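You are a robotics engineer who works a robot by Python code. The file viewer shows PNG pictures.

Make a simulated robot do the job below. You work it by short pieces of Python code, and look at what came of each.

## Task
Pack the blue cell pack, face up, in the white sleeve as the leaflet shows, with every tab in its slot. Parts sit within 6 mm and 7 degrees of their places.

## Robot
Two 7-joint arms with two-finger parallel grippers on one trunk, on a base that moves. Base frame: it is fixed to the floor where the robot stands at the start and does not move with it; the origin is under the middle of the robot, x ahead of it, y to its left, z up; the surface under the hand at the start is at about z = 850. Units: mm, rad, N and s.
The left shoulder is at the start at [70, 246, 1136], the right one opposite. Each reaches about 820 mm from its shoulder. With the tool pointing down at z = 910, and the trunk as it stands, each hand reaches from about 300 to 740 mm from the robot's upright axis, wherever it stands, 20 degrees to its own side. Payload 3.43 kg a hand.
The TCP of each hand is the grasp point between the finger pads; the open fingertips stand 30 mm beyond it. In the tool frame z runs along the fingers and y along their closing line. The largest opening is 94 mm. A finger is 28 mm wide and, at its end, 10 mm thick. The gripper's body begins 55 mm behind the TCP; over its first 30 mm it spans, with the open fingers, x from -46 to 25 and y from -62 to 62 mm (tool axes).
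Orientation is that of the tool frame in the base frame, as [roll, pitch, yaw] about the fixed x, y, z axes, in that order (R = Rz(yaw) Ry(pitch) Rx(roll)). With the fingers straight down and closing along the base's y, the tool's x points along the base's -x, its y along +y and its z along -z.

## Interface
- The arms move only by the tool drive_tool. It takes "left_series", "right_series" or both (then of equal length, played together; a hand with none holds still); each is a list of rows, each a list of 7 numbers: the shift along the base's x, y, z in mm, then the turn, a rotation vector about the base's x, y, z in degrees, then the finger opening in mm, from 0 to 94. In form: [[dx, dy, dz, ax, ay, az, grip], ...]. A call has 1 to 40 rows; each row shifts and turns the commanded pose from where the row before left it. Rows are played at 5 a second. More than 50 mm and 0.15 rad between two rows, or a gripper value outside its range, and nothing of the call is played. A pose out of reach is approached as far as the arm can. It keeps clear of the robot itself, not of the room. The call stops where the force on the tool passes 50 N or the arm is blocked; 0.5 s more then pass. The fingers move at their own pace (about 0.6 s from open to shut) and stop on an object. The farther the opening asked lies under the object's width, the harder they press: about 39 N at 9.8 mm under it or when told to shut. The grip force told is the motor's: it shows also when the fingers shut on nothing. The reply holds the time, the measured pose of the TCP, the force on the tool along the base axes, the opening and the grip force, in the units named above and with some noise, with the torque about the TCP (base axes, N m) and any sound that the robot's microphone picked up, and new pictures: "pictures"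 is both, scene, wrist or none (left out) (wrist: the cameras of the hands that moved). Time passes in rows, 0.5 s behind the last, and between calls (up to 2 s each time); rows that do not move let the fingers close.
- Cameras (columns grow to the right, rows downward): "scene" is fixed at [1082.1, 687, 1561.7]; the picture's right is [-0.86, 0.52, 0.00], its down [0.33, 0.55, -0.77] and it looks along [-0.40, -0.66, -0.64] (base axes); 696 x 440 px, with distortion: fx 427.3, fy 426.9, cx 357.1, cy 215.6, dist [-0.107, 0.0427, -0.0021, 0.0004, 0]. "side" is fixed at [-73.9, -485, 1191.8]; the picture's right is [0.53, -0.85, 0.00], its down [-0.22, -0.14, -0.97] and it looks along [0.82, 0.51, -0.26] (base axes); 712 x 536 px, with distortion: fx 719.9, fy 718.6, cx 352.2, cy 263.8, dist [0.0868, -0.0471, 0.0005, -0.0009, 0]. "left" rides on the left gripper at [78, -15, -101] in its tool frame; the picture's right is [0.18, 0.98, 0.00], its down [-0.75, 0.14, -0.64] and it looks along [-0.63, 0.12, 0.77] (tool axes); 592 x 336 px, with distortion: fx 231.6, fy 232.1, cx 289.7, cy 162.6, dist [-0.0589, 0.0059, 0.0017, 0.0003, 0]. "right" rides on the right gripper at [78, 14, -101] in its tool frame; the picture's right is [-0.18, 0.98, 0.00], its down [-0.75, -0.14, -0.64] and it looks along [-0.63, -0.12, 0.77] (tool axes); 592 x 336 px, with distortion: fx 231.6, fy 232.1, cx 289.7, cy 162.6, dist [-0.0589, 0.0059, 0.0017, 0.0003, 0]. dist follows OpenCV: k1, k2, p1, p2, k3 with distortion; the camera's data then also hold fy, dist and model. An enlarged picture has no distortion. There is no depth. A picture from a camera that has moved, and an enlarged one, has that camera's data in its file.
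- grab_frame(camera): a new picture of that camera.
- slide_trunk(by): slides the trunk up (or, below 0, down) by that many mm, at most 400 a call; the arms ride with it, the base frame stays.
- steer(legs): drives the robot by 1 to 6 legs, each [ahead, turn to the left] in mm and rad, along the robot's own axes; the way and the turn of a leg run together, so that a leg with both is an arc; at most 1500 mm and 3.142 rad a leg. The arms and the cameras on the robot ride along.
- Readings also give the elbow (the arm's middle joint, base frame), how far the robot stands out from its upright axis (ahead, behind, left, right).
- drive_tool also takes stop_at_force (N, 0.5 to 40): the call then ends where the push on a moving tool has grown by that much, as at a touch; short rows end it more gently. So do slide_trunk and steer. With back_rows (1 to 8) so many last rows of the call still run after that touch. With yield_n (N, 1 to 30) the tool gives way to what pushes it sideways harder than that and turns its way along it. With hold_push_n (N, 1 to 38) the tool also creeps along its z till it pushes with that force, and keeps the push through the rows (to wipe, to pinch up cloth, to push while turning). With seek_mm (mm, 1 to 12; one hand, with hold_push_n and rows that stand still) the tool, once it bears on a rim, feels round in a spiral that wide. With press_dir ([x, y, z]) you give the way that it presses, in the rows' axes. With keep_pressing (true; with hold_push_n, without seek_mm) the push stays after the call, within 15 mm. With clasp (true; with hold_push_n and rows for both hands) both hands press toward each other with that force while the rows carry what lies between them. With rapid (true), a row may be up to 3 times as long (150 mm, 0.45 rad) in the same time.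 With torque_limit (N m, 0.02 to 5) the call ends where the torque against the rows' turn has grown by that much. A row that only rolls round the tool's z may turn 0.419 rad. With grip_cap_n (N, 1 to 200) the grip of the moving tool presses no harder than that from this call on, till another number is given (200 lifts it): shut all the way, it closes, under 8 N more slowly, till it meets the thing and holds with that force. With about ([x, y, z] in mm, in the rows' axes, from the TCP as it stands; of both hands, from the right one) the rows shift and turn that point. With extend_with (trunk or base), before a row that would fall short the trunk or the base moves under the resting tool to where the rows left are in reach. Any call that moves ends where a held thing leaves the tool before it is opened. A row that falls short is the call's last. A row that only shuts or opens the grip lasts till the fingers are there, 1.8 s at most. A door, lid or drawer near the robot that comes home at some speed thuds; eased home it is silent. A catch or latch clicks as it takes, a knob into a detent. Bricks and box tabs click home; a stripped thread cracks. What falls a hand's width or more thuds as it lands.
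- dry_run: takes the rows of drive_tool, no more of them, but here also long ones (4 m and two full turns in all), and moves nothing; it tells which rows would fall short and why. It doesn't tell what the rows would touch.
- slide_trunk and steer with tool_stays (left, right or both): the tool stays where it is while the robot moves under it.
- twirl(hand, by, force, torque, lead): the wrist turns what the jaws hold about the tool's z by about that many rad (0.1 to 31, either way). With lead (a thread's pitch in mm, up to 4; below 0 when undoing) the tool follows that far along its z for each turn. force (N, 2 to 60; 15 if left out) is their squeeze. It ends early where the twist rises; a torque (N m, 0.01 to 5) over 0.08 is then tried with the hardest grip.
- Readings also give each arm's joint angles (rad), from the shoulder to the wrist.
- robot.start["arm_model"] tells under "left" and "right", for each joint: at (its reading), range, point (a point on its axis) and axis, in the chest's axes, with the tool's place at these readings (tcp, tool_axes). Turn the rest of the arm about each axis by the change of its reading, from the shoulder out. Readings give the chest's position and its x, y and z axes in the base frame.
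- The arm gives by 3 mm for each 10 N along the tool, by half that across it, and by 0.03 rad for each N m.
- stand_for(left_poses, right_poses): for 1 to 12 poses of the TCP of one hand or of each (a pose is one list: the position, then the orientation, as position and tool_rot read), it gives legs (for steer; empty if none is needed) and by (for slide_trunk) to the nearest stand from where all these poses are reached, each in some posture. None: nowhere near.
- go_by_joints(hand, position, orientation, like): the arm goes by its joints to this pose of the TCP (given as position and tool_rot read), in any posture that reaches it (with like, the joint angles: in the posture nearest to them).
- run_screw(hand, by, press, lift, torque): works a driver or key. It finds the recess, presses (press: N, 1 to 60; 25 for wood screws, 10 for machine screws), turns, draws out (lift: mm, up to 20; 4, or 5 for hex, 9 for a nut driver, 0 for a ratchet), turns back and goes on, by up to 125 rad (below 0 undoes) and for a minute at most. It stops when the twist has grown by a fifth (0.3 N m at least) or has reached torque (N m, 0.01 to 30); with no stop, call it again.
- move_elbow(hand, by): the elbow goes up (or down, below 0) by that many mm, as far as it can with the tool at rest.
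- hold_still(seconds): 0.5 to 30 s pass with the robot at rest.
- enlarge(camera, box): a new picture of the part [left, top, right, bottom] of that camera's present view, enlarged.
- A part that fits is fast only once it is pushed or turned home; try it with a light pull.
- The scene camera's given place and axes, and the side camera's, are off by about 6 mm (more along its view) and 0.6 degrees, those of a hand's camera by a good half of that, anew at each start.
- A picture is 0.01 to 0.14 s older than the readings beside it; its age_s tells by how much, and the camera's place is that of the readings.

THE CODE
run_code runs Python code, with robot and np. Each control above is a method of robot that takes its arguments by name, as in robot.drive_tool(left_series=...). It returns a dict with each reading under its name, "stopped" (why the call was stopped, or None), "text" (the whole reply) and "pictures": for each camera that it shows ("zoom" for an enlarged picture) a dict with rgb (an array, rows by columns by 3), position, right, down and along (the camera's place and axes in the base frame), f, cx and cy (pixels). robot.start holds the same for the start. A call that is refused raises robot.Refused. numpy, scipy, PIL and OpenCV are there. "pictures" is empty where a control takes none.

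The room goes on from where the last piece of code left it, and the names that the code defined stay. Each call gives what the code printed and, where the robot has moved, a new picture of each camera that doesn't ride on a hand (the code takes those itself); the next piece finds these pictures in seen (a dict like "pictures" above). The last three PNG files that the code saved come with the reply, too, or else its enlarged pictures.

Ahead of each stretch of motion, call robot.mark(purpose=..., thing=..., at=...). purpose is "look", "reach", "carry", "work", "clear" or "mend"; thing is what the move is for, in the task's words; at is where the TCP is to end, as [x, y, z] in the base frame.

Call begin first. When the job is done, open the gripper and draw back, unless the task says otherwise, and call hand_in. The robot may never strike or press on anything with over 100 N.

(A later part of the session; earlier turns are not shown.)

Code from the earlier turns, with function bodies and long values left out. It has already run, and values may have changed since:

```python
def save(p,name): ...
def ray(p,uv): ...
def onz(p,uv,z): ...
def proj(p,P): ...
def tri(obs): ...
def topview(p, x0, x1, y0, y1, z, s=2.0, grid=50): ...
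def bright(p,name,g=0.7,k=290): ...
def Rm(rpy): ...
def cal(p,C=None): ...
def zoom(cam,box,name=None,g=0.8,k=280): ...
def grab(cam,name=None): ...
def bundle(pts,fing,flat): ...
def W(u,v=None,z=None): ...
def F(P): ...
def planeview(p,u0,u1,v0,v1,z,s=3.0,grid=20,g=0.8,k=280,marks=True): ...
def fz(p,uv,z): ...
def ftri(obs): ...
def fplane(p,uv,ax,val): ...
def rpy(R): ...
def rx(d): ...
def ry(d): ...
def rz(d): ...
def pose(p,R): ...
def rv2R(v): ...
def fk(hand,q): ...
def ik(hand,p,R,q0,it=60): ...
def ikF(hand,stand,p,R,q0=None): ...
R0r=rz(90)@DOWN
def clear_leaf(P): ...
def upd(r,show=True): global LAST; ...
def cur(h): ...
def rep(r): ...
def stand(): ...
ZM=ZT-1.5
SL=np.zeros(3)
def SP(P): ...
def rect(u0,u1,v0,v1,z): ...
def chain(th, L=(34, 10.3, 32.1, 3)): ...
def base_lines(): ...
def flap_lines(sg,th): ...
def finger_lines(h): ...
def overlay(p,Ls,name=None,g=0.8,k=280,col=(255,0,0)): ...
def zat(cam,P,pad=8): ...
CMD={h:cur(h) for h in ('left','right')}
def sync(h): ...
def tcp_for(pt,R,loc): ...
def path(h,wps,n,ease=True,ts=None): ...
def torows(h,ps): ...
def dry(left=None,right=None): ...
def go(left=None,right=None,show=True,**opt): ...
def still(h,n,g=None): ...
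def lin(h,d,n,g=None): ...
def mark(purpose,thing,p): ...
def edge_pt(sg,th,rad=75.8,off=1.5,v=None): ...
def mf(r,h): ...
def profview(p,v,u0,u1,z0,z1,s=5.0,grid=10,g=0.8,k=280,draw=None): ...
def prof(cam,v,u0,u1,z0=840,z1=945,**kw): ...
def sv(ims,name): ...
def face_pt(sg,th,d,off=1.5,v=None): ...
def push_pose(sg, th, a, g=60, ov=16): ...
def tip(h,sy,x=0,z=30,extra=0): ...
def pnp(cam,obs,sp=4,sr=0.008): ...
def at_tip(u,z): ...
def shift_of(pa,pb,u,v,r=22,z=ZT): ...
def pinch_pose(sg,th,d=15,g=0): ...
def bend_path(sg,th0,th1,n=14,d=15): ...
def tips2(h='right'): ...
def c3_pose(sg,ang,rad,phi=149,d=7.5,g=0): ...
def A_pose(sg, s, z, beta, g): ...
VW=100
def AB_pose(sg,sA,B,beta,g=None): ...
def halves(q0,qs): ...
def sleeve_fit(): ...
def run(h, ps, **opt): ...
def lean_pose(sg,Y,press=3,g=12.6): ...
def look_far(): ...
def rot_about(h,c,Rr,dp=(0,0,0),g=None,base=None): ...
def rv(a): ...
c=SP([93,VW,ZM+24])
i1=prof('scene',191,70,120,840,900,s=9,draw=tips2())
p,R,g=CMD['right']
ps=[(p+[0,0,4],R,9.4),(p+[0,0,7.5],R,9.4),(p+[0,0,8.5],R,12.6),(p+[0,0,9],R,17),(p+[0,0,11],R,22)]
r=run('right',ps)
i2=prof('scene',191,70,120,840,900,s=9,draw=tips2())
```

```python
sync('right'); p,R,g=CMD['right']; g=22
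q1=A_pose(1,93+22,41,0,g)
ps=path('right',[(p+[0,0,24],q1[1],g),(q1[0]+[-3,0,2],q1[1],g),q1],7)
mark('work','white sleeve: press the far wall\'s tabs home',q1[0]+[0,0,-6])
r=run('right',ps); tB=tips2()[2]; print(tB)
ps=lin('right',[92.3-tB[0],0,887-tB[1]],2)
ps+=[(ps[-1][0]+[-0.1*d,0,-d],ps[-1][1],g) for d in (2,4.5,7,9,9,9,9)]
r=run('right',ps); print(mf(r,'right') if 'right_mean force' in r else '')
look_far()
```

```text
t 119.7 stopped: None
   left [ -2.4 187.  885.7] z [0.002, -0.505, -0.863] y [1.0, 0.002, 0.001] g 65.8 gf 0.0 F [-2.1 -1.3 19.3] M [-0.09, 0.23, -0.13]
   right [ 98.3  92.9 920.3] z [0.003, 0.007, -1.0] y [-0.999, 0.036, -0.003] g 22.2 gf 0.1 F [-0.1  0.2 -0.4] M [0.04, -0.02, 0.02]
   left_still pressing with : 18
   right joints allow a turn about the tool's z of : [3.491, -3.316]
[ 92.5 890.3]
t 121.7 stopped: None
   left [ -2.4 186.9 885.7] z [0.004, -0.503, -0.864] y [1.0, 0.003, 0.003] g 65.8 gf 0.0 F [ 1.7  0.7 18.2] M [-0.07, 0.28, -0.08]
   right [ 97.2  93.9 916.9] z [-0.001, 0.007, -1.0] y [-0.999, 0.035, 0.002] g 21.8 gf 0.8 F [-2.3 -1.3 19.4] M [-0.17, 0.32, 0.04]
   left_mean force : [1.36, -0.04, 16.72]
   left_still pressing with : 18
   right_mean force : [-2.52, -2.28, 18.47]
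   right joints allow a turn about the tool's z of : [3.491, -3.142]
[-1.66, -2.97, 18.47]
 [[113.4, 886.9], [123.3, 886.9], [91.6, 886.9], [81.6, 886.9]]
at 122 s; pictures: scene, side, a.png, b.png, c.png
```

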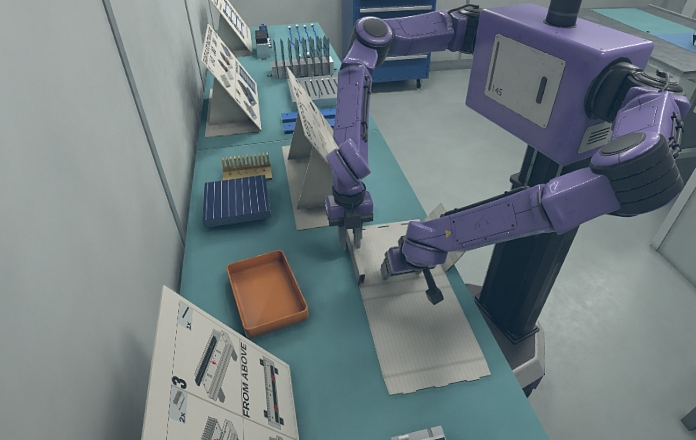

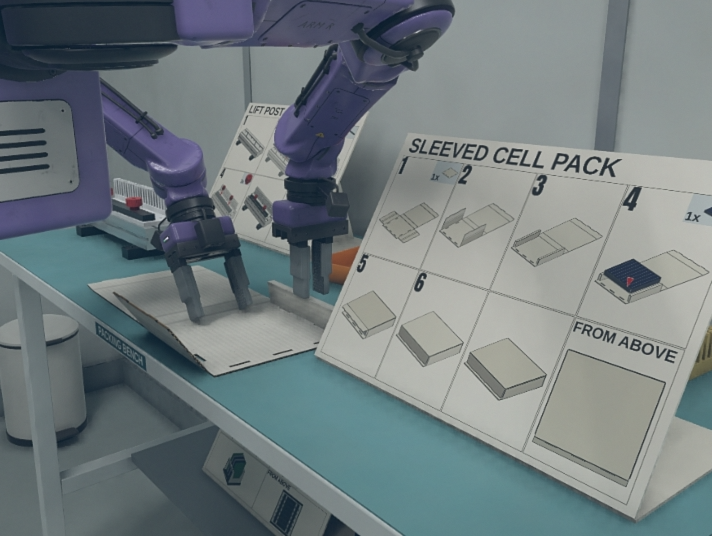

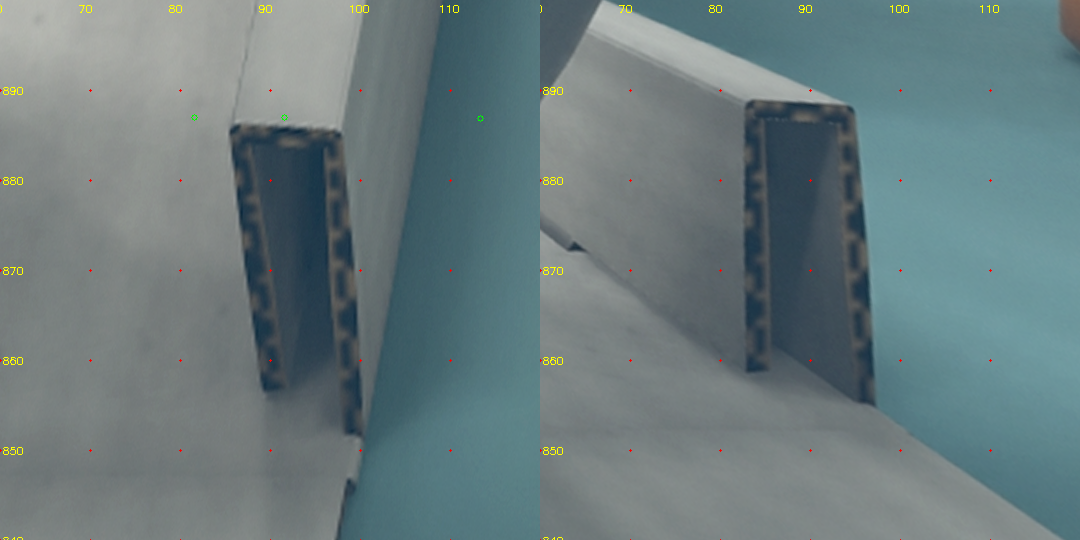

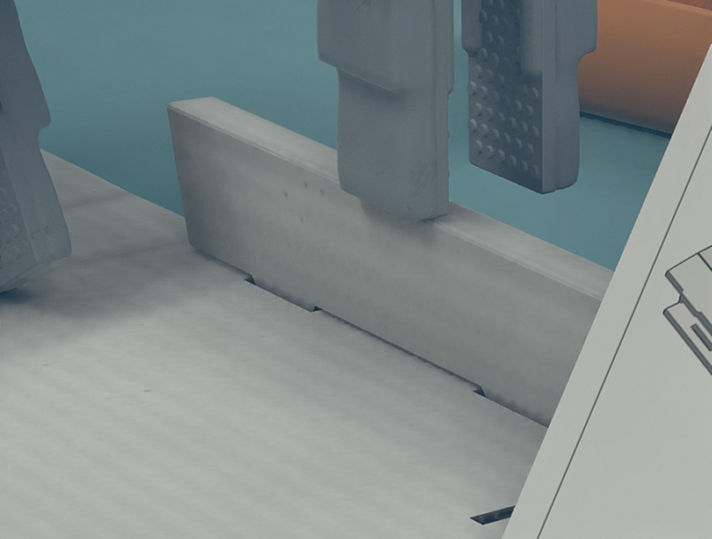

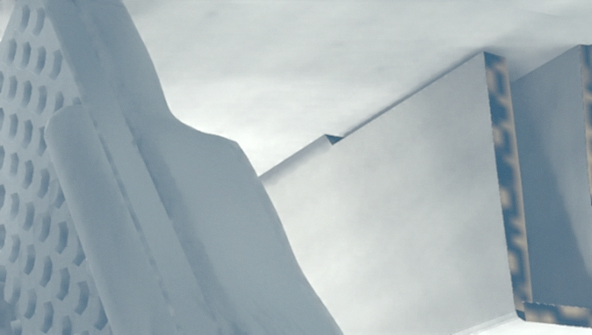

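```python
i1=prof('scene',191,70,120,840,900,s=9)
p,R,g=CMD['right']
mark('clear','white sleeve: far side wall',p+[0,0,25])
r=run('right',[(p+[0.3,0,4],R,g),(p+[0.7,0,8],R,g),(p+[0.7,0,14],R,g),(p+[0,0,24],R,g)])
i2=prof('scene',191,70,120,840,900,s=9)
look_far(); sv([i1,i2],'a.png')
```

```text
t 123.0 stopped: None
   left [ -2.3 187.  885.7] z [0.003, -0.505, -0.863] y [1.0, 0.002, 0.002] g 65.8 gf 0.0 F [-2.8 -1.  18.9] M [-0.11, 0.21, -0.07]
   right [ 98.2  93.4 932.9] z [0.003, 0.007, -1.0] y [-0.999, 0.036, -0.003] g 22.1 gf 0.0 F [-0.3 -0.2  0.1] M [-0.05, 0.02, 0.01]
   left_still pressing with : 18
   right joints allow a turn about the tool's z of : [3.491, -3.316]
 [[114.6, 902.9], [124.6, 903.0], [92.5, 902.9], [82.5, 902.8]]
at 123 s; pictures: scene, side, b.png, c.png, a.png
```

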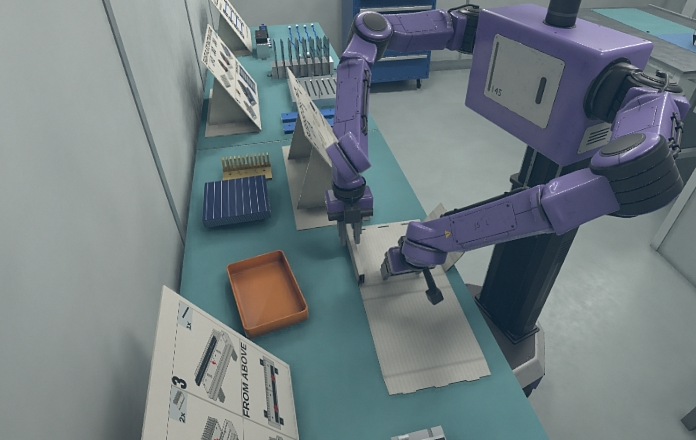

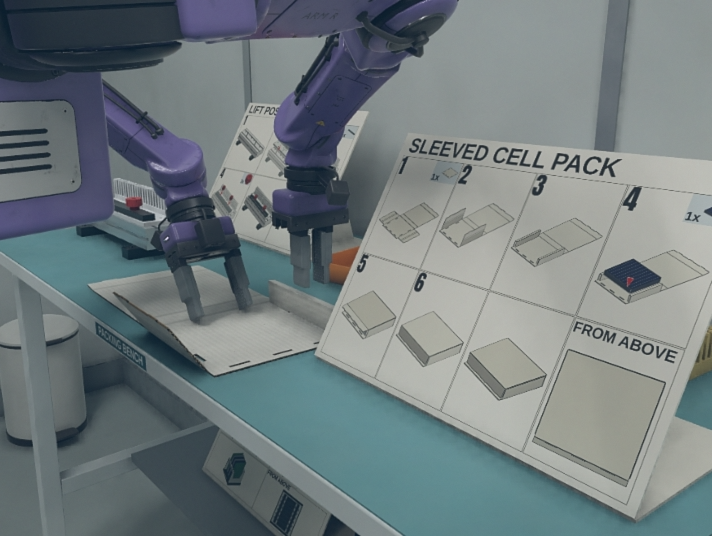

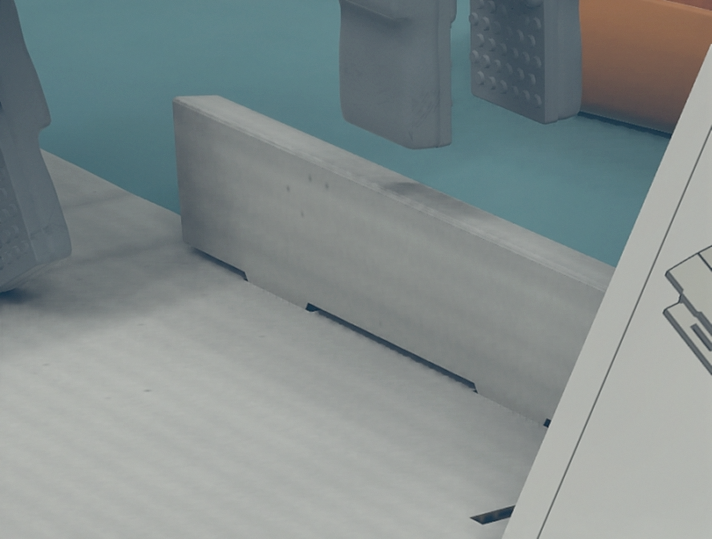

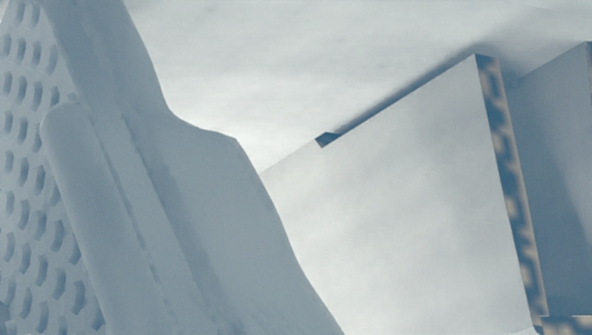

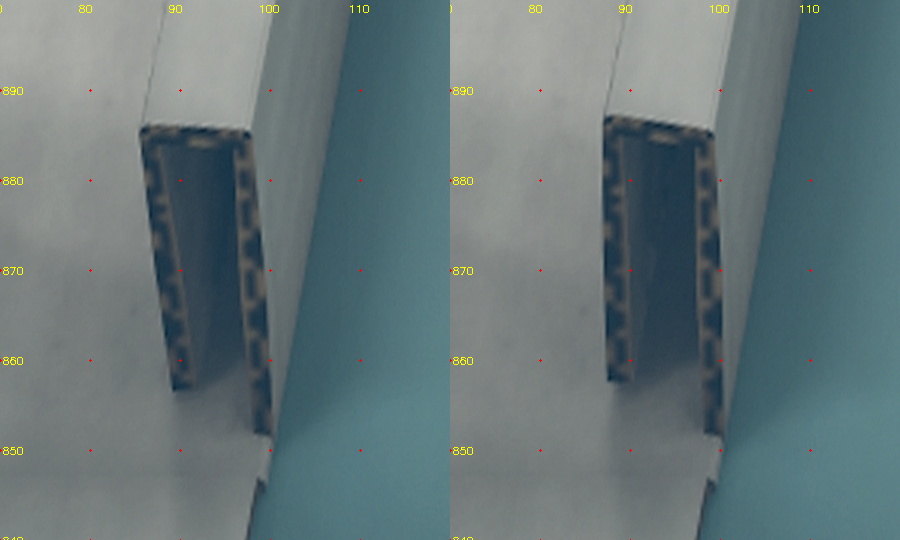

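```python
def B_pose(sg,s,z,beta,g):
    R=rz(SL[2])@ry(sg*beta)@R0r
    return (tcp_for(SP([sg*s,VW,ZM+z]),R,[0,sg*g/2,30]),R,g)
sync('right')
ps=path('right',[B_pose(1,92,37.5,-4,22)],4)
mark('work','white sleeve: press the far wall\'s tabs home',ps[-1][0])
r=go(right=ps,show=False); print(np.round(tips2(),1).tolist())
r=run('right',still('right',7),hold_push_n=28,press_dir=[0,0,-1],keep_pressing=True); print(np.round(tips2(),1).tolist())
i1=prof('scene',191,75,125,840,900,s=9,draw=tips2())
r=run('right',lin('right',[6,0,0],10),hold_push_n=28,press_dir=[0,0,-1],keep_pressing=True)
i2=prof('scene',191,75,125,840,900,s=9,draw=tips2())
look_far(); sv([i1,i2],'a.png')
```

```text
[[113.8, 890.8], [123.7, 891.5], [91.8, 889.3], [81.9, 888.6]]
t 125.8 stopped: None
   left [ -2.5 186.9 885.8] z [0.003, -0.5, -0.866] y [1.0, -0.0, 0.003] g 66.0 gf 0.0 F [ 2.7  0.6 17.7] M [-0.03, 0.25, -0.08]
   right [ 92.9  96.2 916.3] z [0.066, -0.002, -0.998] y [-0.997, 0.036, -0.066] g 22.1 gf 0.0 F [-1.8 -3.7 28. ] M [-0.12, 0.37, 0.02]
   left_mean force : [1.47, -0.44, 16.69]
   left_still pressing with : 18
   right_mean force : [-2.1, -2.26, 20.17]
   right_still pressing with : 28
   right joints allow a turn about the tool's z of : [3.316, -3.316]
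[[111.1, 887.1], [121.1, 887.7], [89.1, 885.6], [79.1, 885.0]]
t 128.1 stopped: None
   left [ -2.6 186.9 885.7] z [0.004, -0.5, -0.866] y [1.0, 0.002, 0.003] g 65.7 gf 0.0 F [ 1.8  1.5 18.1] M [-0.01, 0.29, -0.03]
   right [ 99.7  94.4 917.4] z [0.059, -0.004, -0.998] y [-0.998, 0.035, -0.06] g 22.5 gf 1.9 F [-5.8 -5.1 29. ] M [-0.12, 0.5, 0.01]
   left_still pressing with : 18
   right_still pressing with : 28
   right joints allow a turn about the tool's z of : [3.316, -3.142]
 [[118.0, 888.1], [127.9, 888.7], [95.5, 886.8], [85.6, 886.2]]
at 128 s; pictures: scene, side, b.png, c.png, a.png
```

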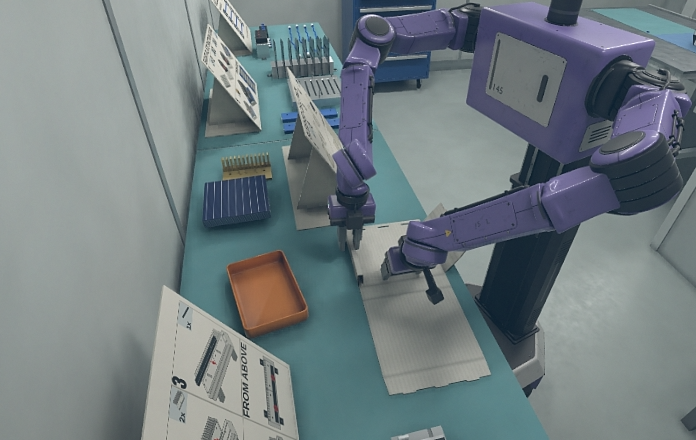

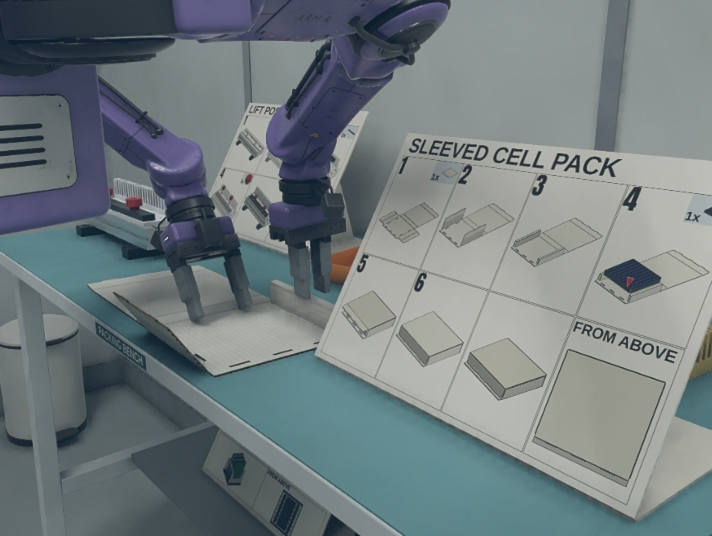

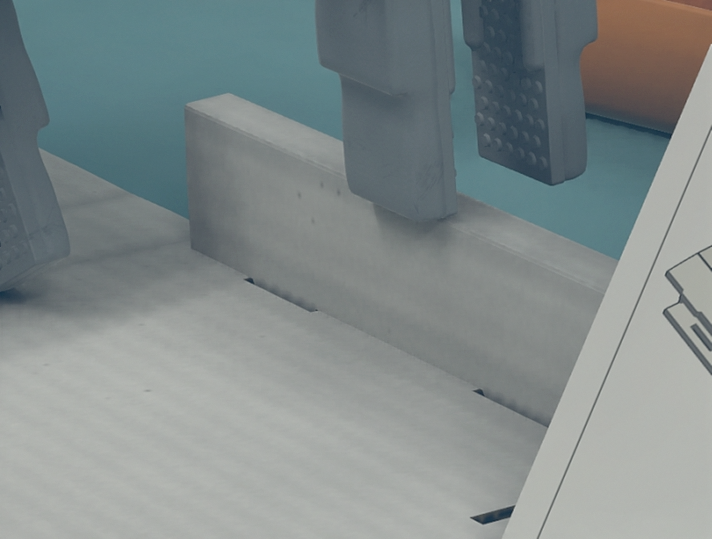

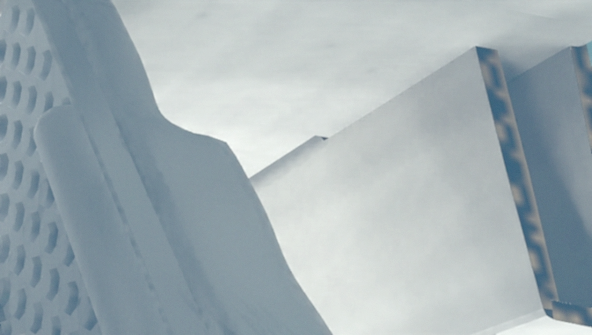

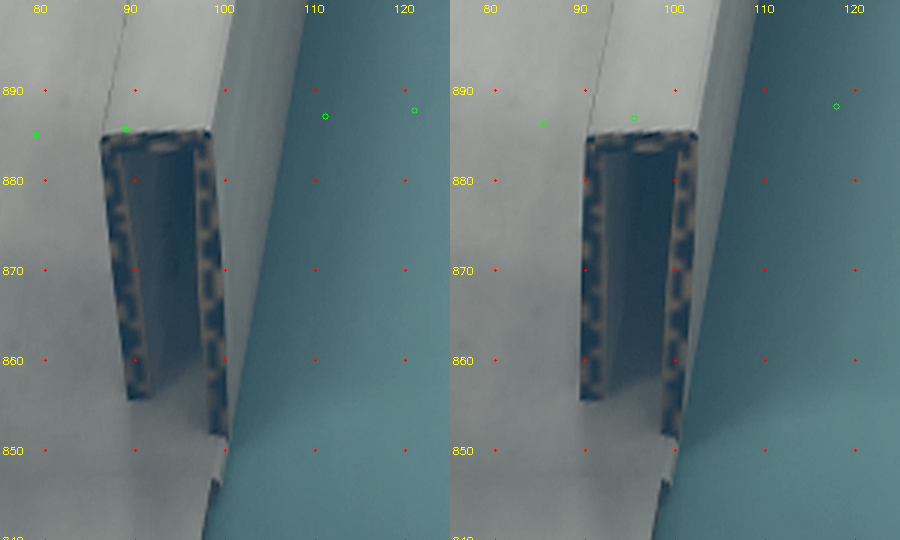

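```python
ps=lin('right',[9,0,0],14)
r=run('right',ps+[ps[-1]]*4,hold_push_n=28,press_dir=[0,0,-1],keep_pressing=True); print(mf(r,'right'),mf(r,'left'))
i1=prof('scene',191,75,125,840,900,s=9,draw=tips2())
for k in range(3):
    r=upd(robot.hold_still(seconds=1.2),False); print(mf(r,'right'),mf(r,'left'),np.round(tips2()[2],1))
i2=prof('scene',191,75,125,840,900,s=9,draw=tips2())
look_far(); sv([i1,i2],'a.png')
```

```text
t 131.9 stopped: None
   left [ -2.5 187.  885.7] z [0.003, -0.501, -0.865] y [1.0, 0.004, 0.001] g 65.7 gf 0.1 F [-1.4  0.8 18.6] M [-0.0, 0.25, 0.03]
   right [112.4  94.3 912.7] z [0.076, -0.002, -0.997] y [-0.996, 0.038, -0.076] g 20.9 gf 0.1 F [ 5.6 -5.8 26.8] M [0.21, 0.11, 0.01]
   left_mean force : [-0.76, 1.41, 18.51]
   left_still pressing with : 18
   right_mean force : [2.92, -5.19, 26.37]
   right_still pressing with : 28
   right joints allow a turn about the tool's z of : [3.491, -3.142]
[4.42, -3.99, 26.37] [-1.17, 1.09, 18.51]
[6.13, -3.57, 26.01] [-1.94, 1.3, 18.27] [110.  881.5]
[7.47, -3.79, 26.02] [-2.25, 1.38, 18.68] [110.5 881.1]
[8.31, -4.12, 25.8] [-2.88, 1.43, 18.77] [112.3 879.5]
 [[132.6, 881.1], [142.5, 882.0], [112.3, 879.5], [102.3, 878.6]]
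at 136 s; pictures: scene, side, b.png, c.png, a.png
```

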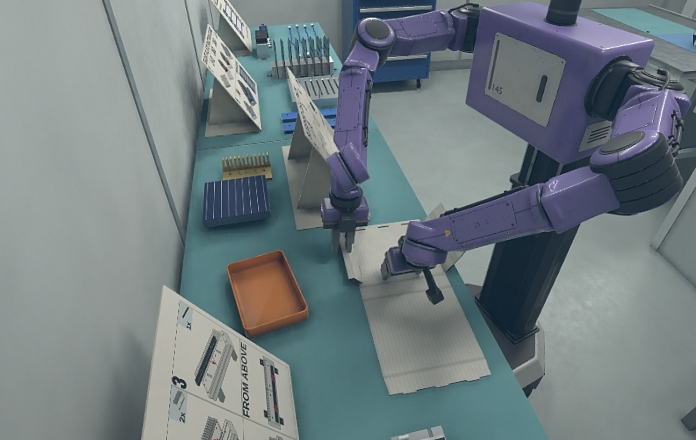

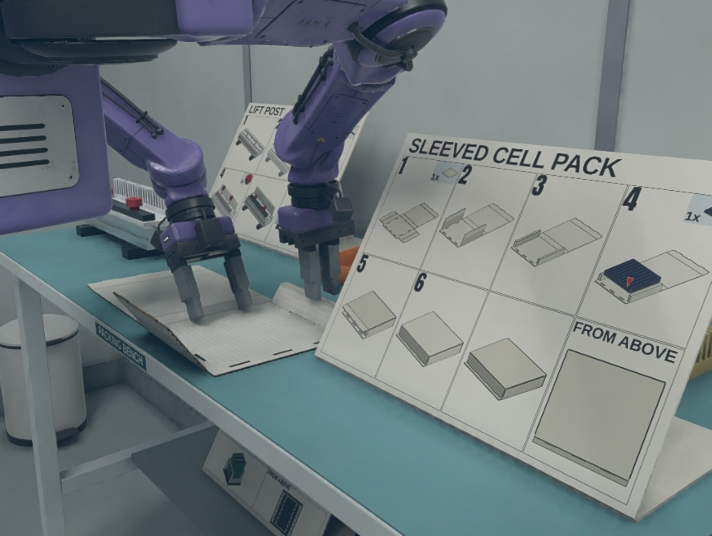

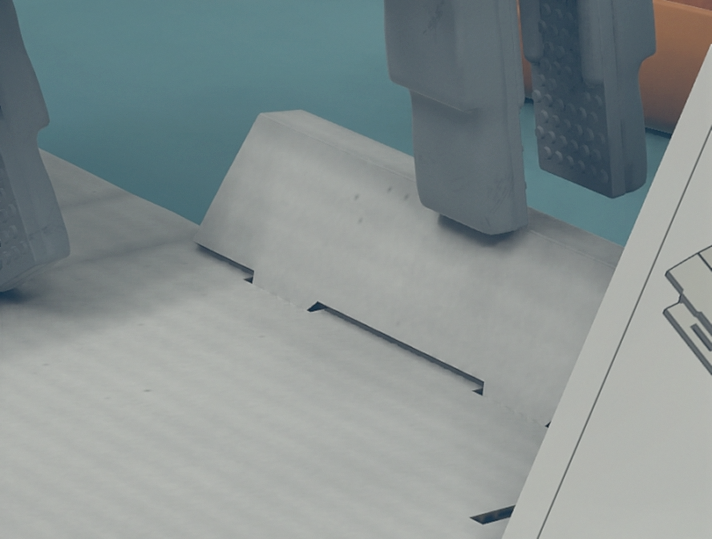

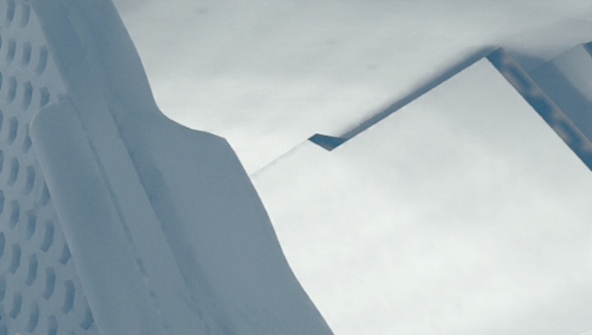

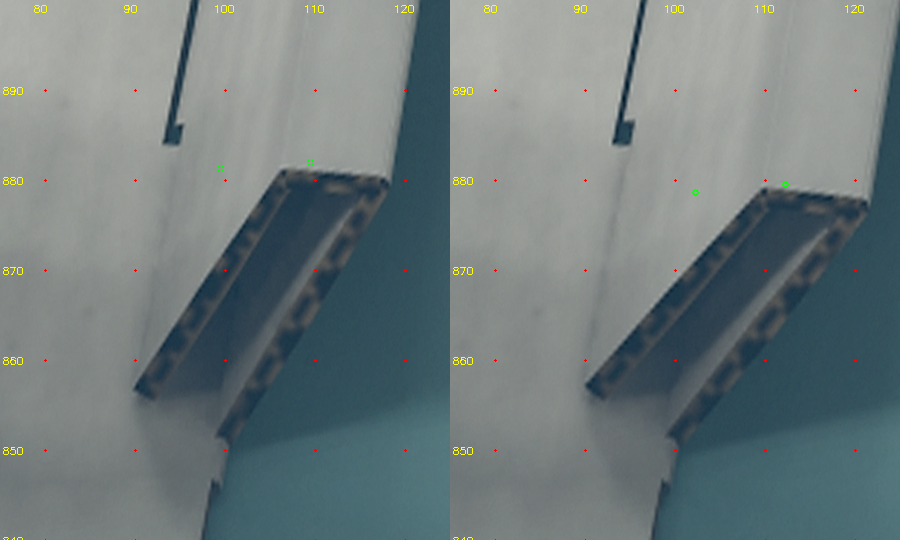

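```python
ps=lin('right',[-27,0,0],16)
r=run('right',ps+[ps[-1]]*2,hold_push_n=18,press_dir=[0,0,-1]); print(mf(r,'right'),mf(r,'left'))
i1=prof('scene',191,60,120,840,900,s=9,draw=tips2())
look_far()
```

```text
t 139.3 stopped: None
   left [ -2.6 187.1 885.7] z [0.003, -0.503, -0.864] y [1.0, 0.004, 0.001] g 65.7 gf 0.0 F [-0.4 -1.  16.7] M [-0.07, 0.2, -0.02]
   right [ 85.7  96.2 888.4] z [0.082, -0.004, -0.997] y [-0.996, 0.038, -0.082] g 22.7 gf 2.5 F [ 2.1 -2.5 18.6] M [-0.04, -0.18, 0.03]
   left_mean force : [-0.55, 0.34, 16.68]
   left_still pressing with : 18
   right_mean force : [2.53, -1.83, 19.01]
   right joints allow a turn about the tool's z of : [3.316, -3.316]
[2.98, -0.93, 19.01] [-0.63, 0.15, 16.68]
 [[104.7, 859.4], [114.7, 860.3], [82.1, 857.6], [72.2, 856.7]]
at 139 s; pictures: scene, side, a.png, b.png, c.png
```

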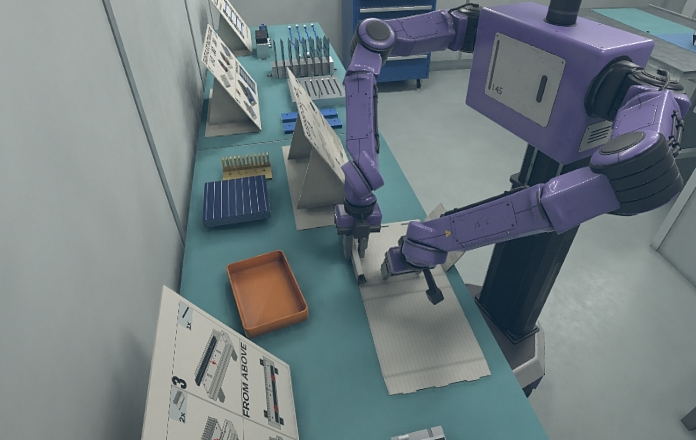

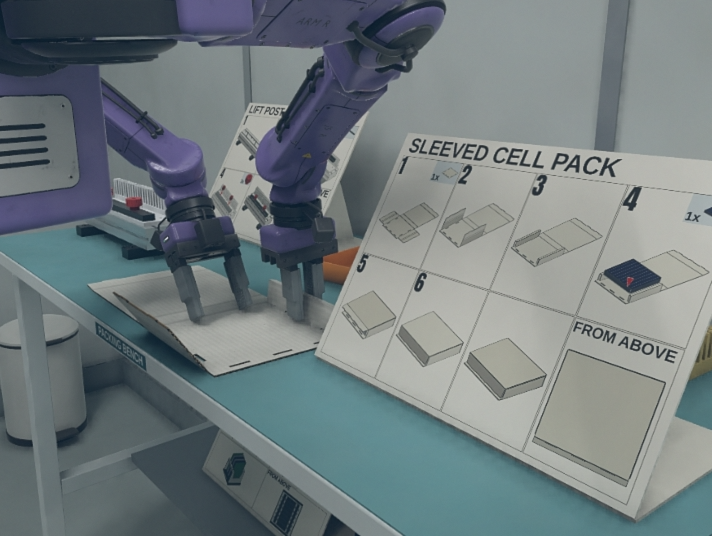

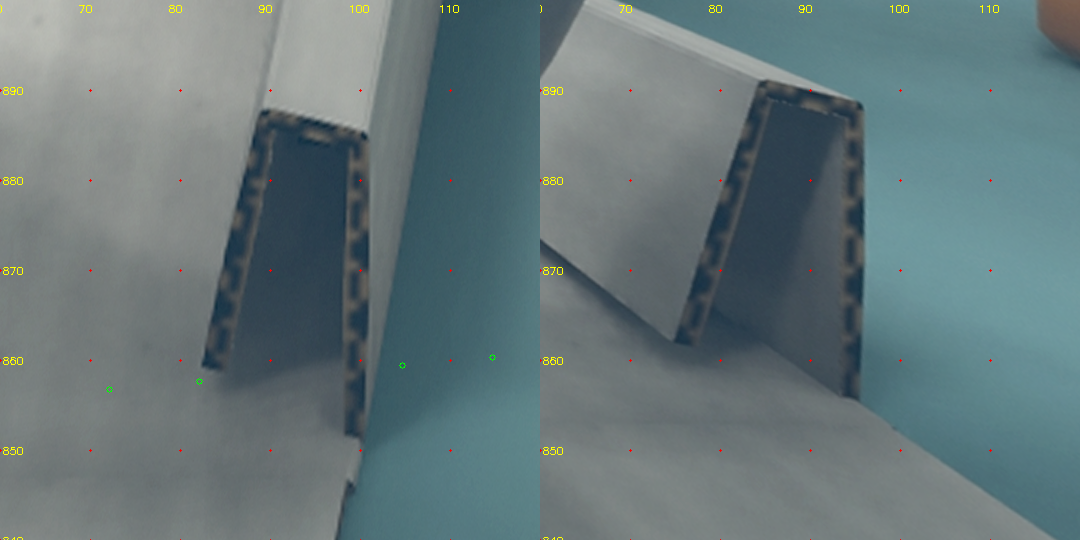

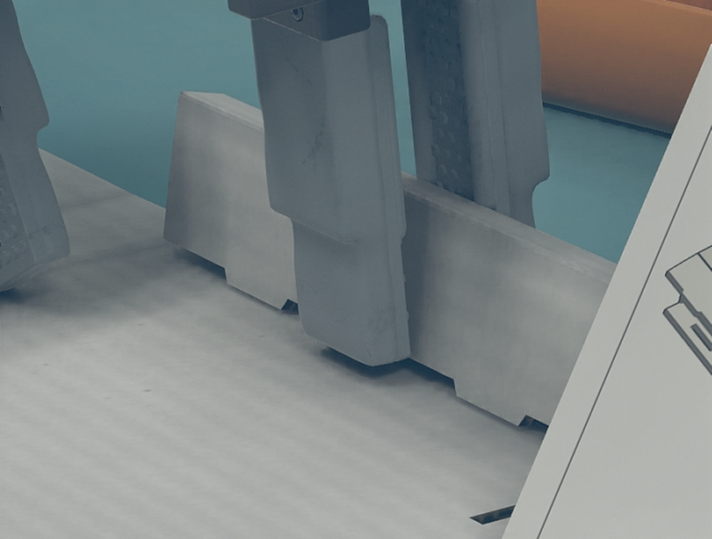

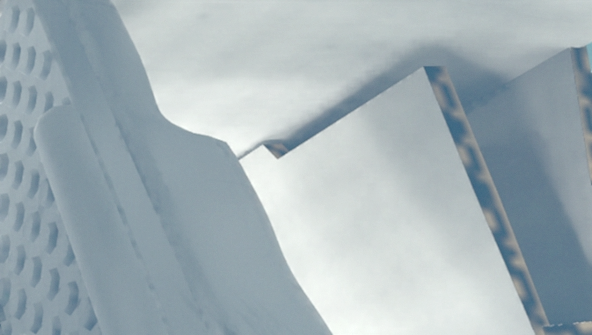

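```python
p,R,g=CMD['right']; CMD['right']=(p+[-1.5,0,-9.5],R,g)
VW=98
ps=[A_pose(1,*a) for a in ((103.5,8,-4,22),(103,14,-2.5,22),(102,17.5,-1,19),(101.3,17.5,0,15.8),(101,17,0,15.8),(100.7,16,0,12.6),(100.7,14.5,0,12.6),(100.7,13,0,12.6),(100.7,13,0,12.6))]
mark('mend','white sleeve: far side wall',ps[-1][0])
r=run('right',ps)
look_far()
```

```text
t 141.3 stopped: None
   left [ -2.6 187.1 885.7] z [-0.0, -0.505, -0.863] y [1.0, 0.001, -0.001] g 65.8 gf 0.0 F [-5.5 -0.5 18.7] M [-0.1, 0.25, 0.0]
   right [ 87.7  91.1 896.3] z [-0.009, 0.0, -1.0] y [-0.999, 0.039, 0.009] g 13.3 gf 2.1 F [ 1.8 -1.6  2.4] M [-0.02, -0.05, 0.01]
   left_still pressing with : 18
   right joints allow a turn about the tool's z of : [3.491, -3.142]
 [[99.5, 866.2], [109.4, 866.2], [86.2, 866.4], [76.2, 866.4]]
at 141 s; pictures: scene, side, a.png, b.png, c.png
```

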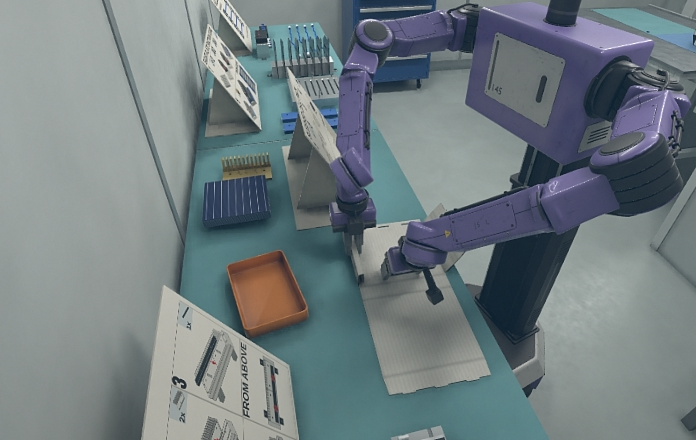

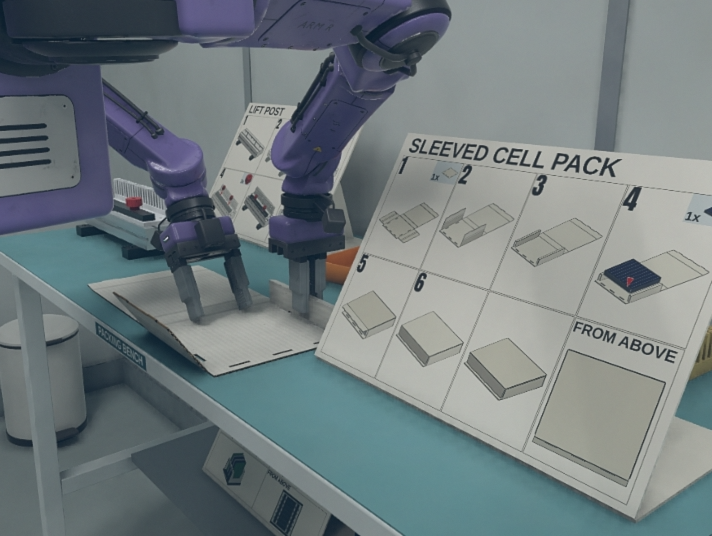

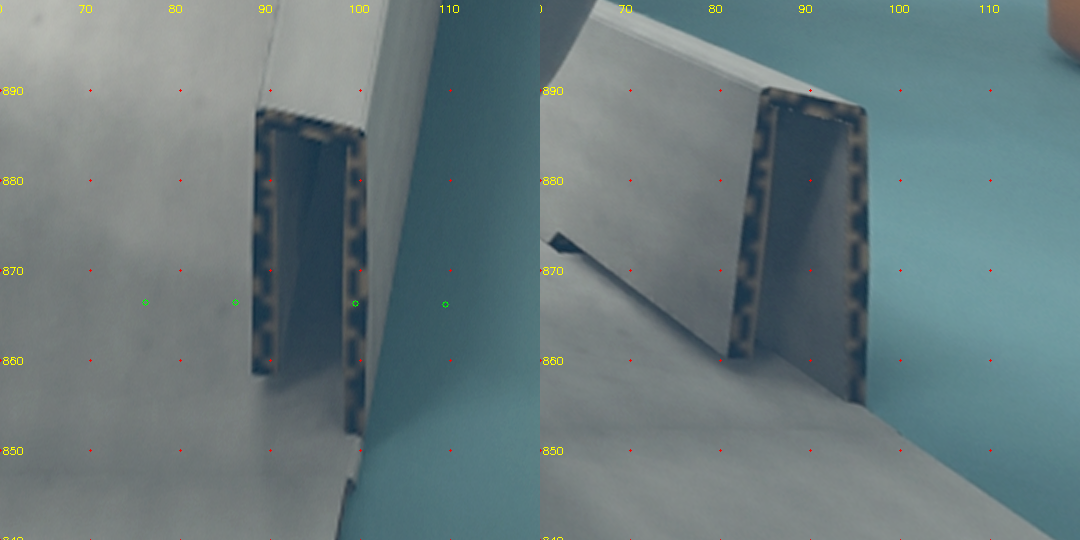

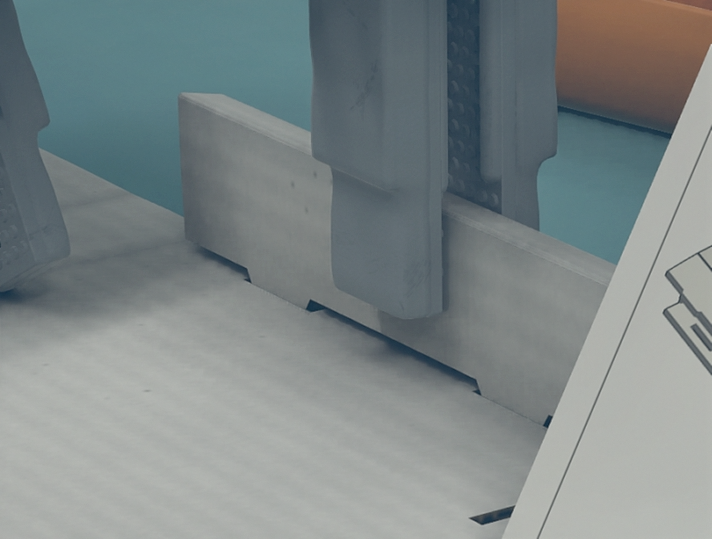

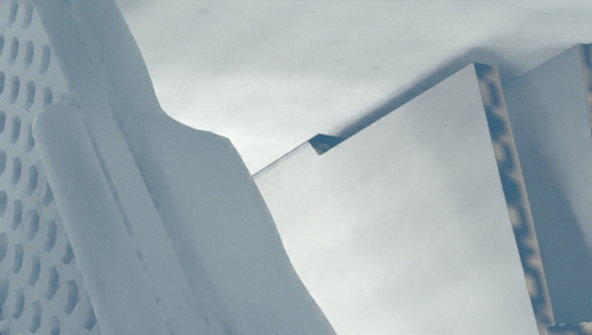

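```python
ps=[(p,R,9.4) for p,R,g in lin('right',[0.3,0,-12],6)]
mark('work','white sleeve: press the far wall\'s tabs home',cur('right')[0]+[0,0,-4])
r=run('right',ps+[ps[-1]]); print(np.round(tips2(),1).tolist())
look_far()
```

```text
heard click, click
t 142.8 stopped: None
   left [ -2.5 187.  885.7] z [0.005, -0.5, -0.866] y [1.0, 0.004, 0.003] g 65.8 gf 0.1 F [-1.3  0.6 16.4] M [-0.03, 0.25, 0.0]
   right [ 88.4  92.2 892. ] z [-0.005, 0.003, -1.0] y [-0.999, 0.036, 0.006] g 12.4 gf 13.4 F [ 2.6 -3.1 19. ] M [-0.06, -0.08, 0.02]
   left_still pressing with : 18
   right joints allow a turn about the tool's z of : [3.491, -3.142]
   heard : click, click
[[99.8, 862.0], [109.8, 861.9], [87.4, 862.0], [77.4, 862.1]]
 [[99.8, 862.0], [109.8, 861.9], [87.4, 862.0], [77.4, 862.1]]
at 143 s; pictures: scene, side, a.png, b.png, c.png
```

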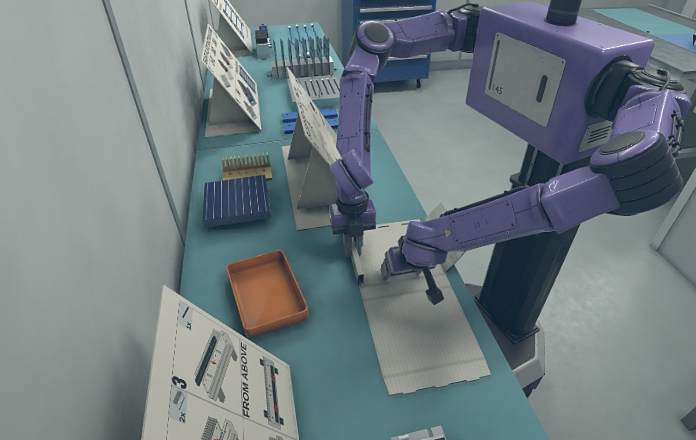

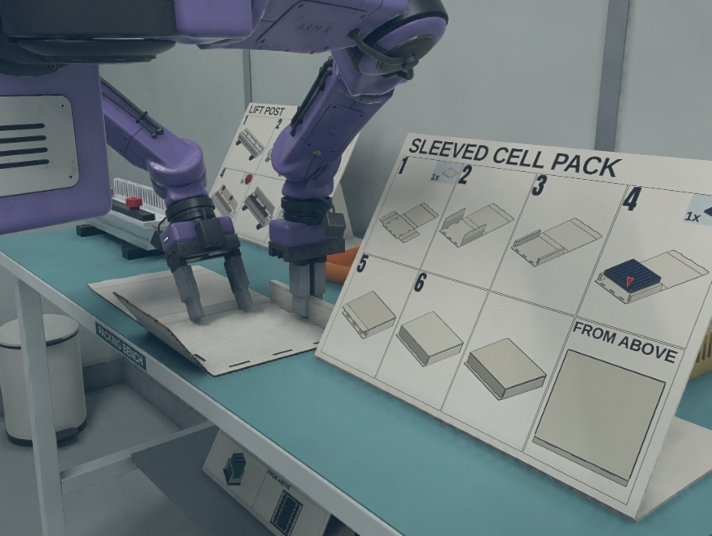

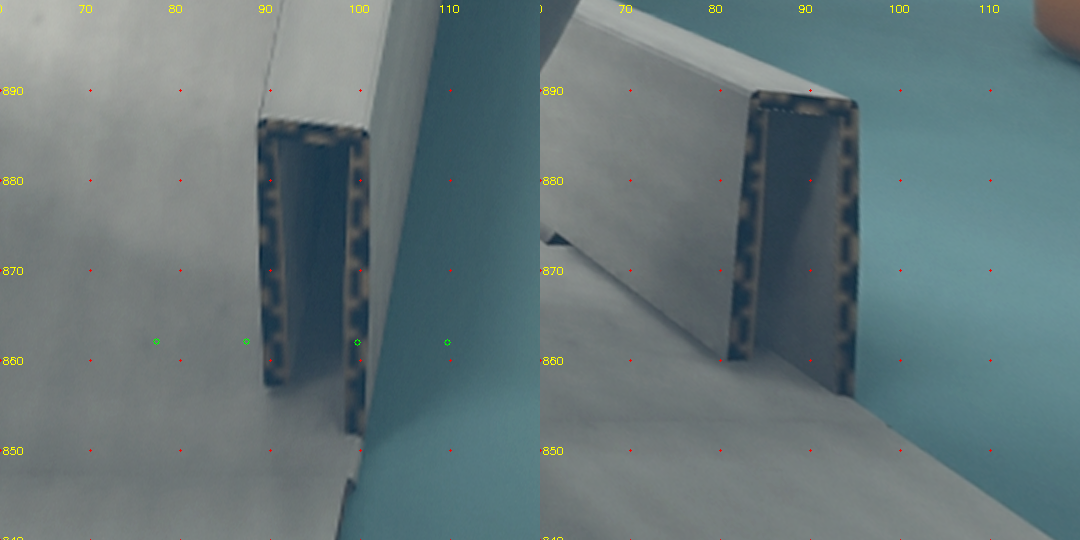

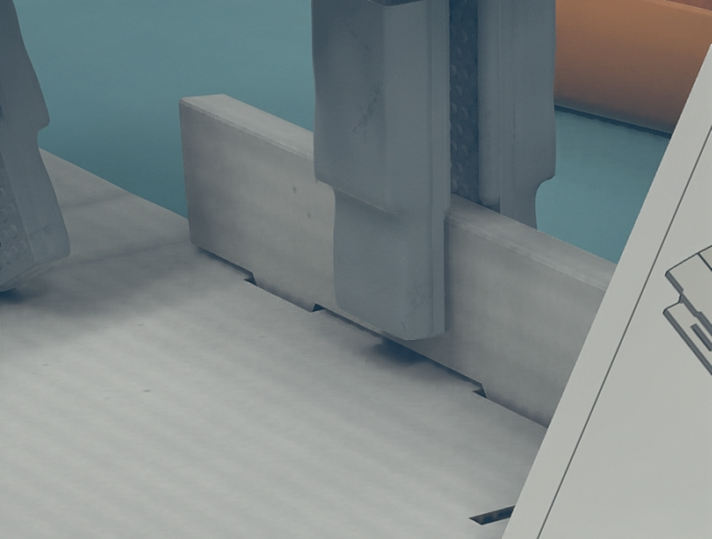

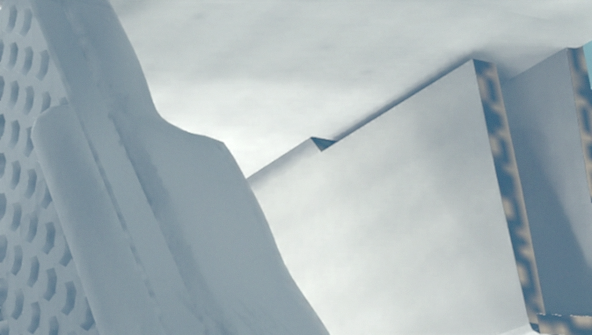

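```python
def lean2(sg,Y,l,g,ds=0):
    y=np.radians(Y); return A_pose(sg,99.3+1.4*np.cos(y)-l*np.sin(y)+ds,1.4*np.sin(y)+l*np.cos(y),-Y,g)
ps=[lean2(1,*a) for a in ((2,3,9.4,0),(5,5,9.4,-0.5),(9,7,12.6,-1),(13,8.5,12.6,-1.3),(17,9.5,12.6,-1.6),(21,10,12.6,-1.9),(24,10.5,12.6,-2))]
mark('work','white sleeve: set the far wall\'s creases',ps[-1][0])
r=run('right',ps+[ps[-1]]*3); print(mf(r,'right'))
i1=prof('scene',191,60,110,840,900,s=9,draw=tips2())
look_far()
```

```text
t 144.9 stopped: None
   left [ -2.5 187.  885.7] z [0.002, -0.502, -0.865] y [1.0, 0.002, 0.001] g 65.8 gf 0.1 F [-7.7 -0.8 17.7] M [-0.07, 0.22, -0.05]
   right [ 75.1  91.5 887. ] z [0.398, -0.013, -0.917] y [-0.917, 0.036, -0.398] g 13.9 gf 5.0 F [12.   0.9  1.3] M [0.01, -0.01, -0.01]
   left_mean force : [-7.08, 1.89, 18.24]
   left_still pressing with : 18
   right_mean force : [11.06, -3.22, 1.16]
   right joints allow a turn about the tool's z of : [2.269, -3.665]
[11.51, 0.48, 1.16]
 [[98.8, 862.2], [108.0, 866.2], [86.0, 856.7], [76.9, 852.7]]
at 145 s; pictures: scene, side, a.png, b.png, c.png
```

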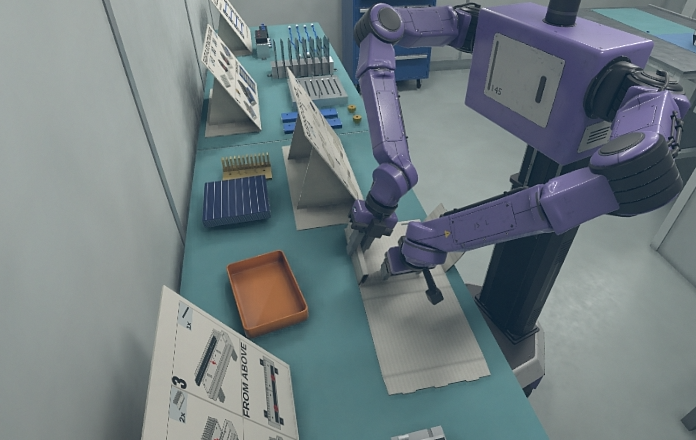

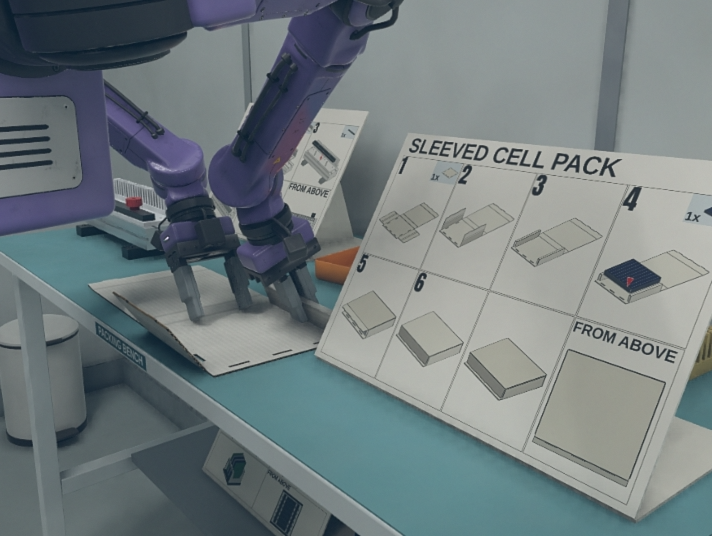

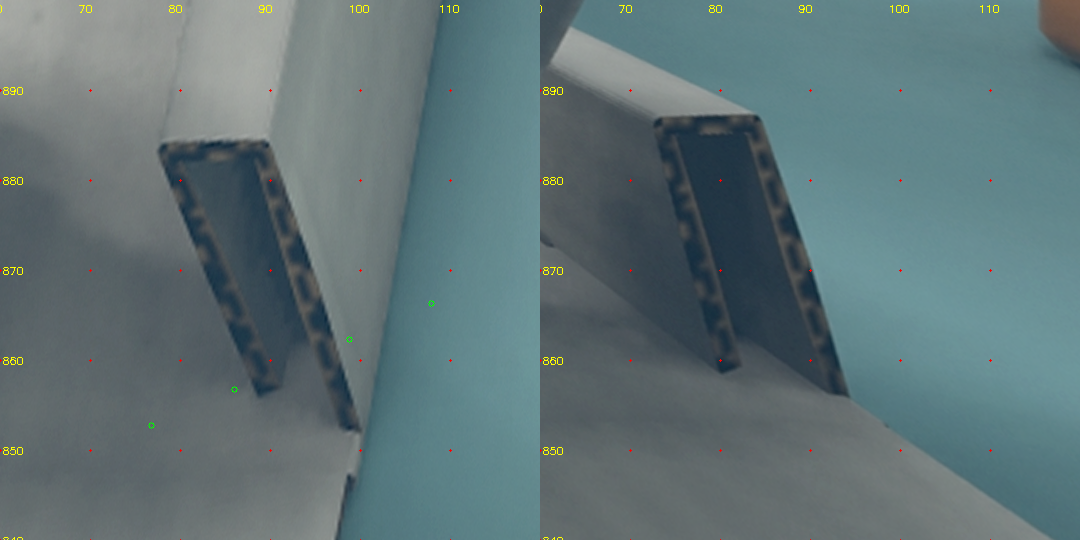

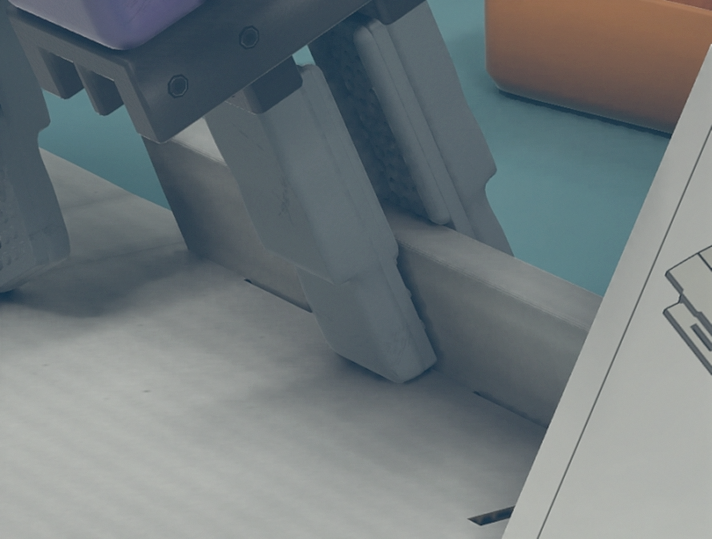

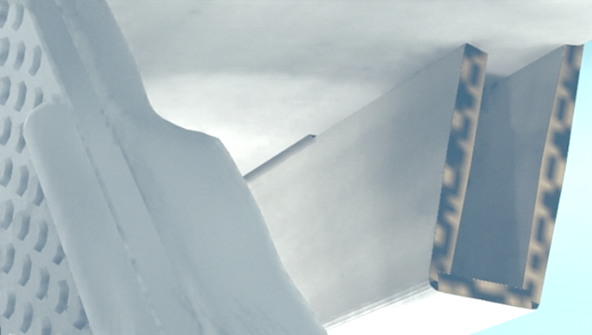

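```python
for k in range(2):
    r=upd(robot.hold_still(seconds=1.5),False); print(mf(r,'right'),mf(r,'left'),np.round(tips2()[0],1))
i1=prof('scene',191,65,115,840,900,s=9,draw=tips2())
ps=[A_pose(1,*a) for a in ((97.5,11.5,-19,16),(100,13,-12,19.5),(102,15,-5,23),(103.3,16,0,23))]
r=run('right',ps+[ps[-1]]*2); print(mf(r,'right'))
i2=prof('scene',191,65,115,840,900,s=9,draw=tips2())
look_far(); sv([i1,i2],'a.png')
```

```text
[11.06, 0.34, 1.28] [-7.04, -0.4, 18.4] [ 98.6 862.2]
[10.7, -1.42, 0.99] [-7.0, 0.19, 18.29] [ 98.4 862.2]
t 149.6 stopped: None
   left [ -2.6 187.1 885.7] z [0.001, -0.506, -0.863] y [1.0, -0.002, 0.002] g 65.8 gf 0.0 F [-5.5 -0.4 19. ] M [-0.06, 0.24, -0.1]
   right [ 83.5  92.7 896.5] z [-0.017, 0.004, -1.0] y [-0.999, 0.032, 0.018] g 23.3 gf 0.1 F [-1.  -0.4  0.2] M [0.0, 0.0, -0.01]
   left_mean force : [-4.2, 1.32, 16.94]
   left_still pressing with : 18
   right_mean force : [0.01, 0.13, 0.03]
   right joints allow a turn about the tool's z of : [3.491, -3.142]
[-0.03, 0.13, 0.03]
 [[99.9, 866.3], [109.9, 866.1], [76.7, 866.7], [66.7, 866.9]]
at 150 s; pictures: scene, side, b.png, c.png, a.png
```

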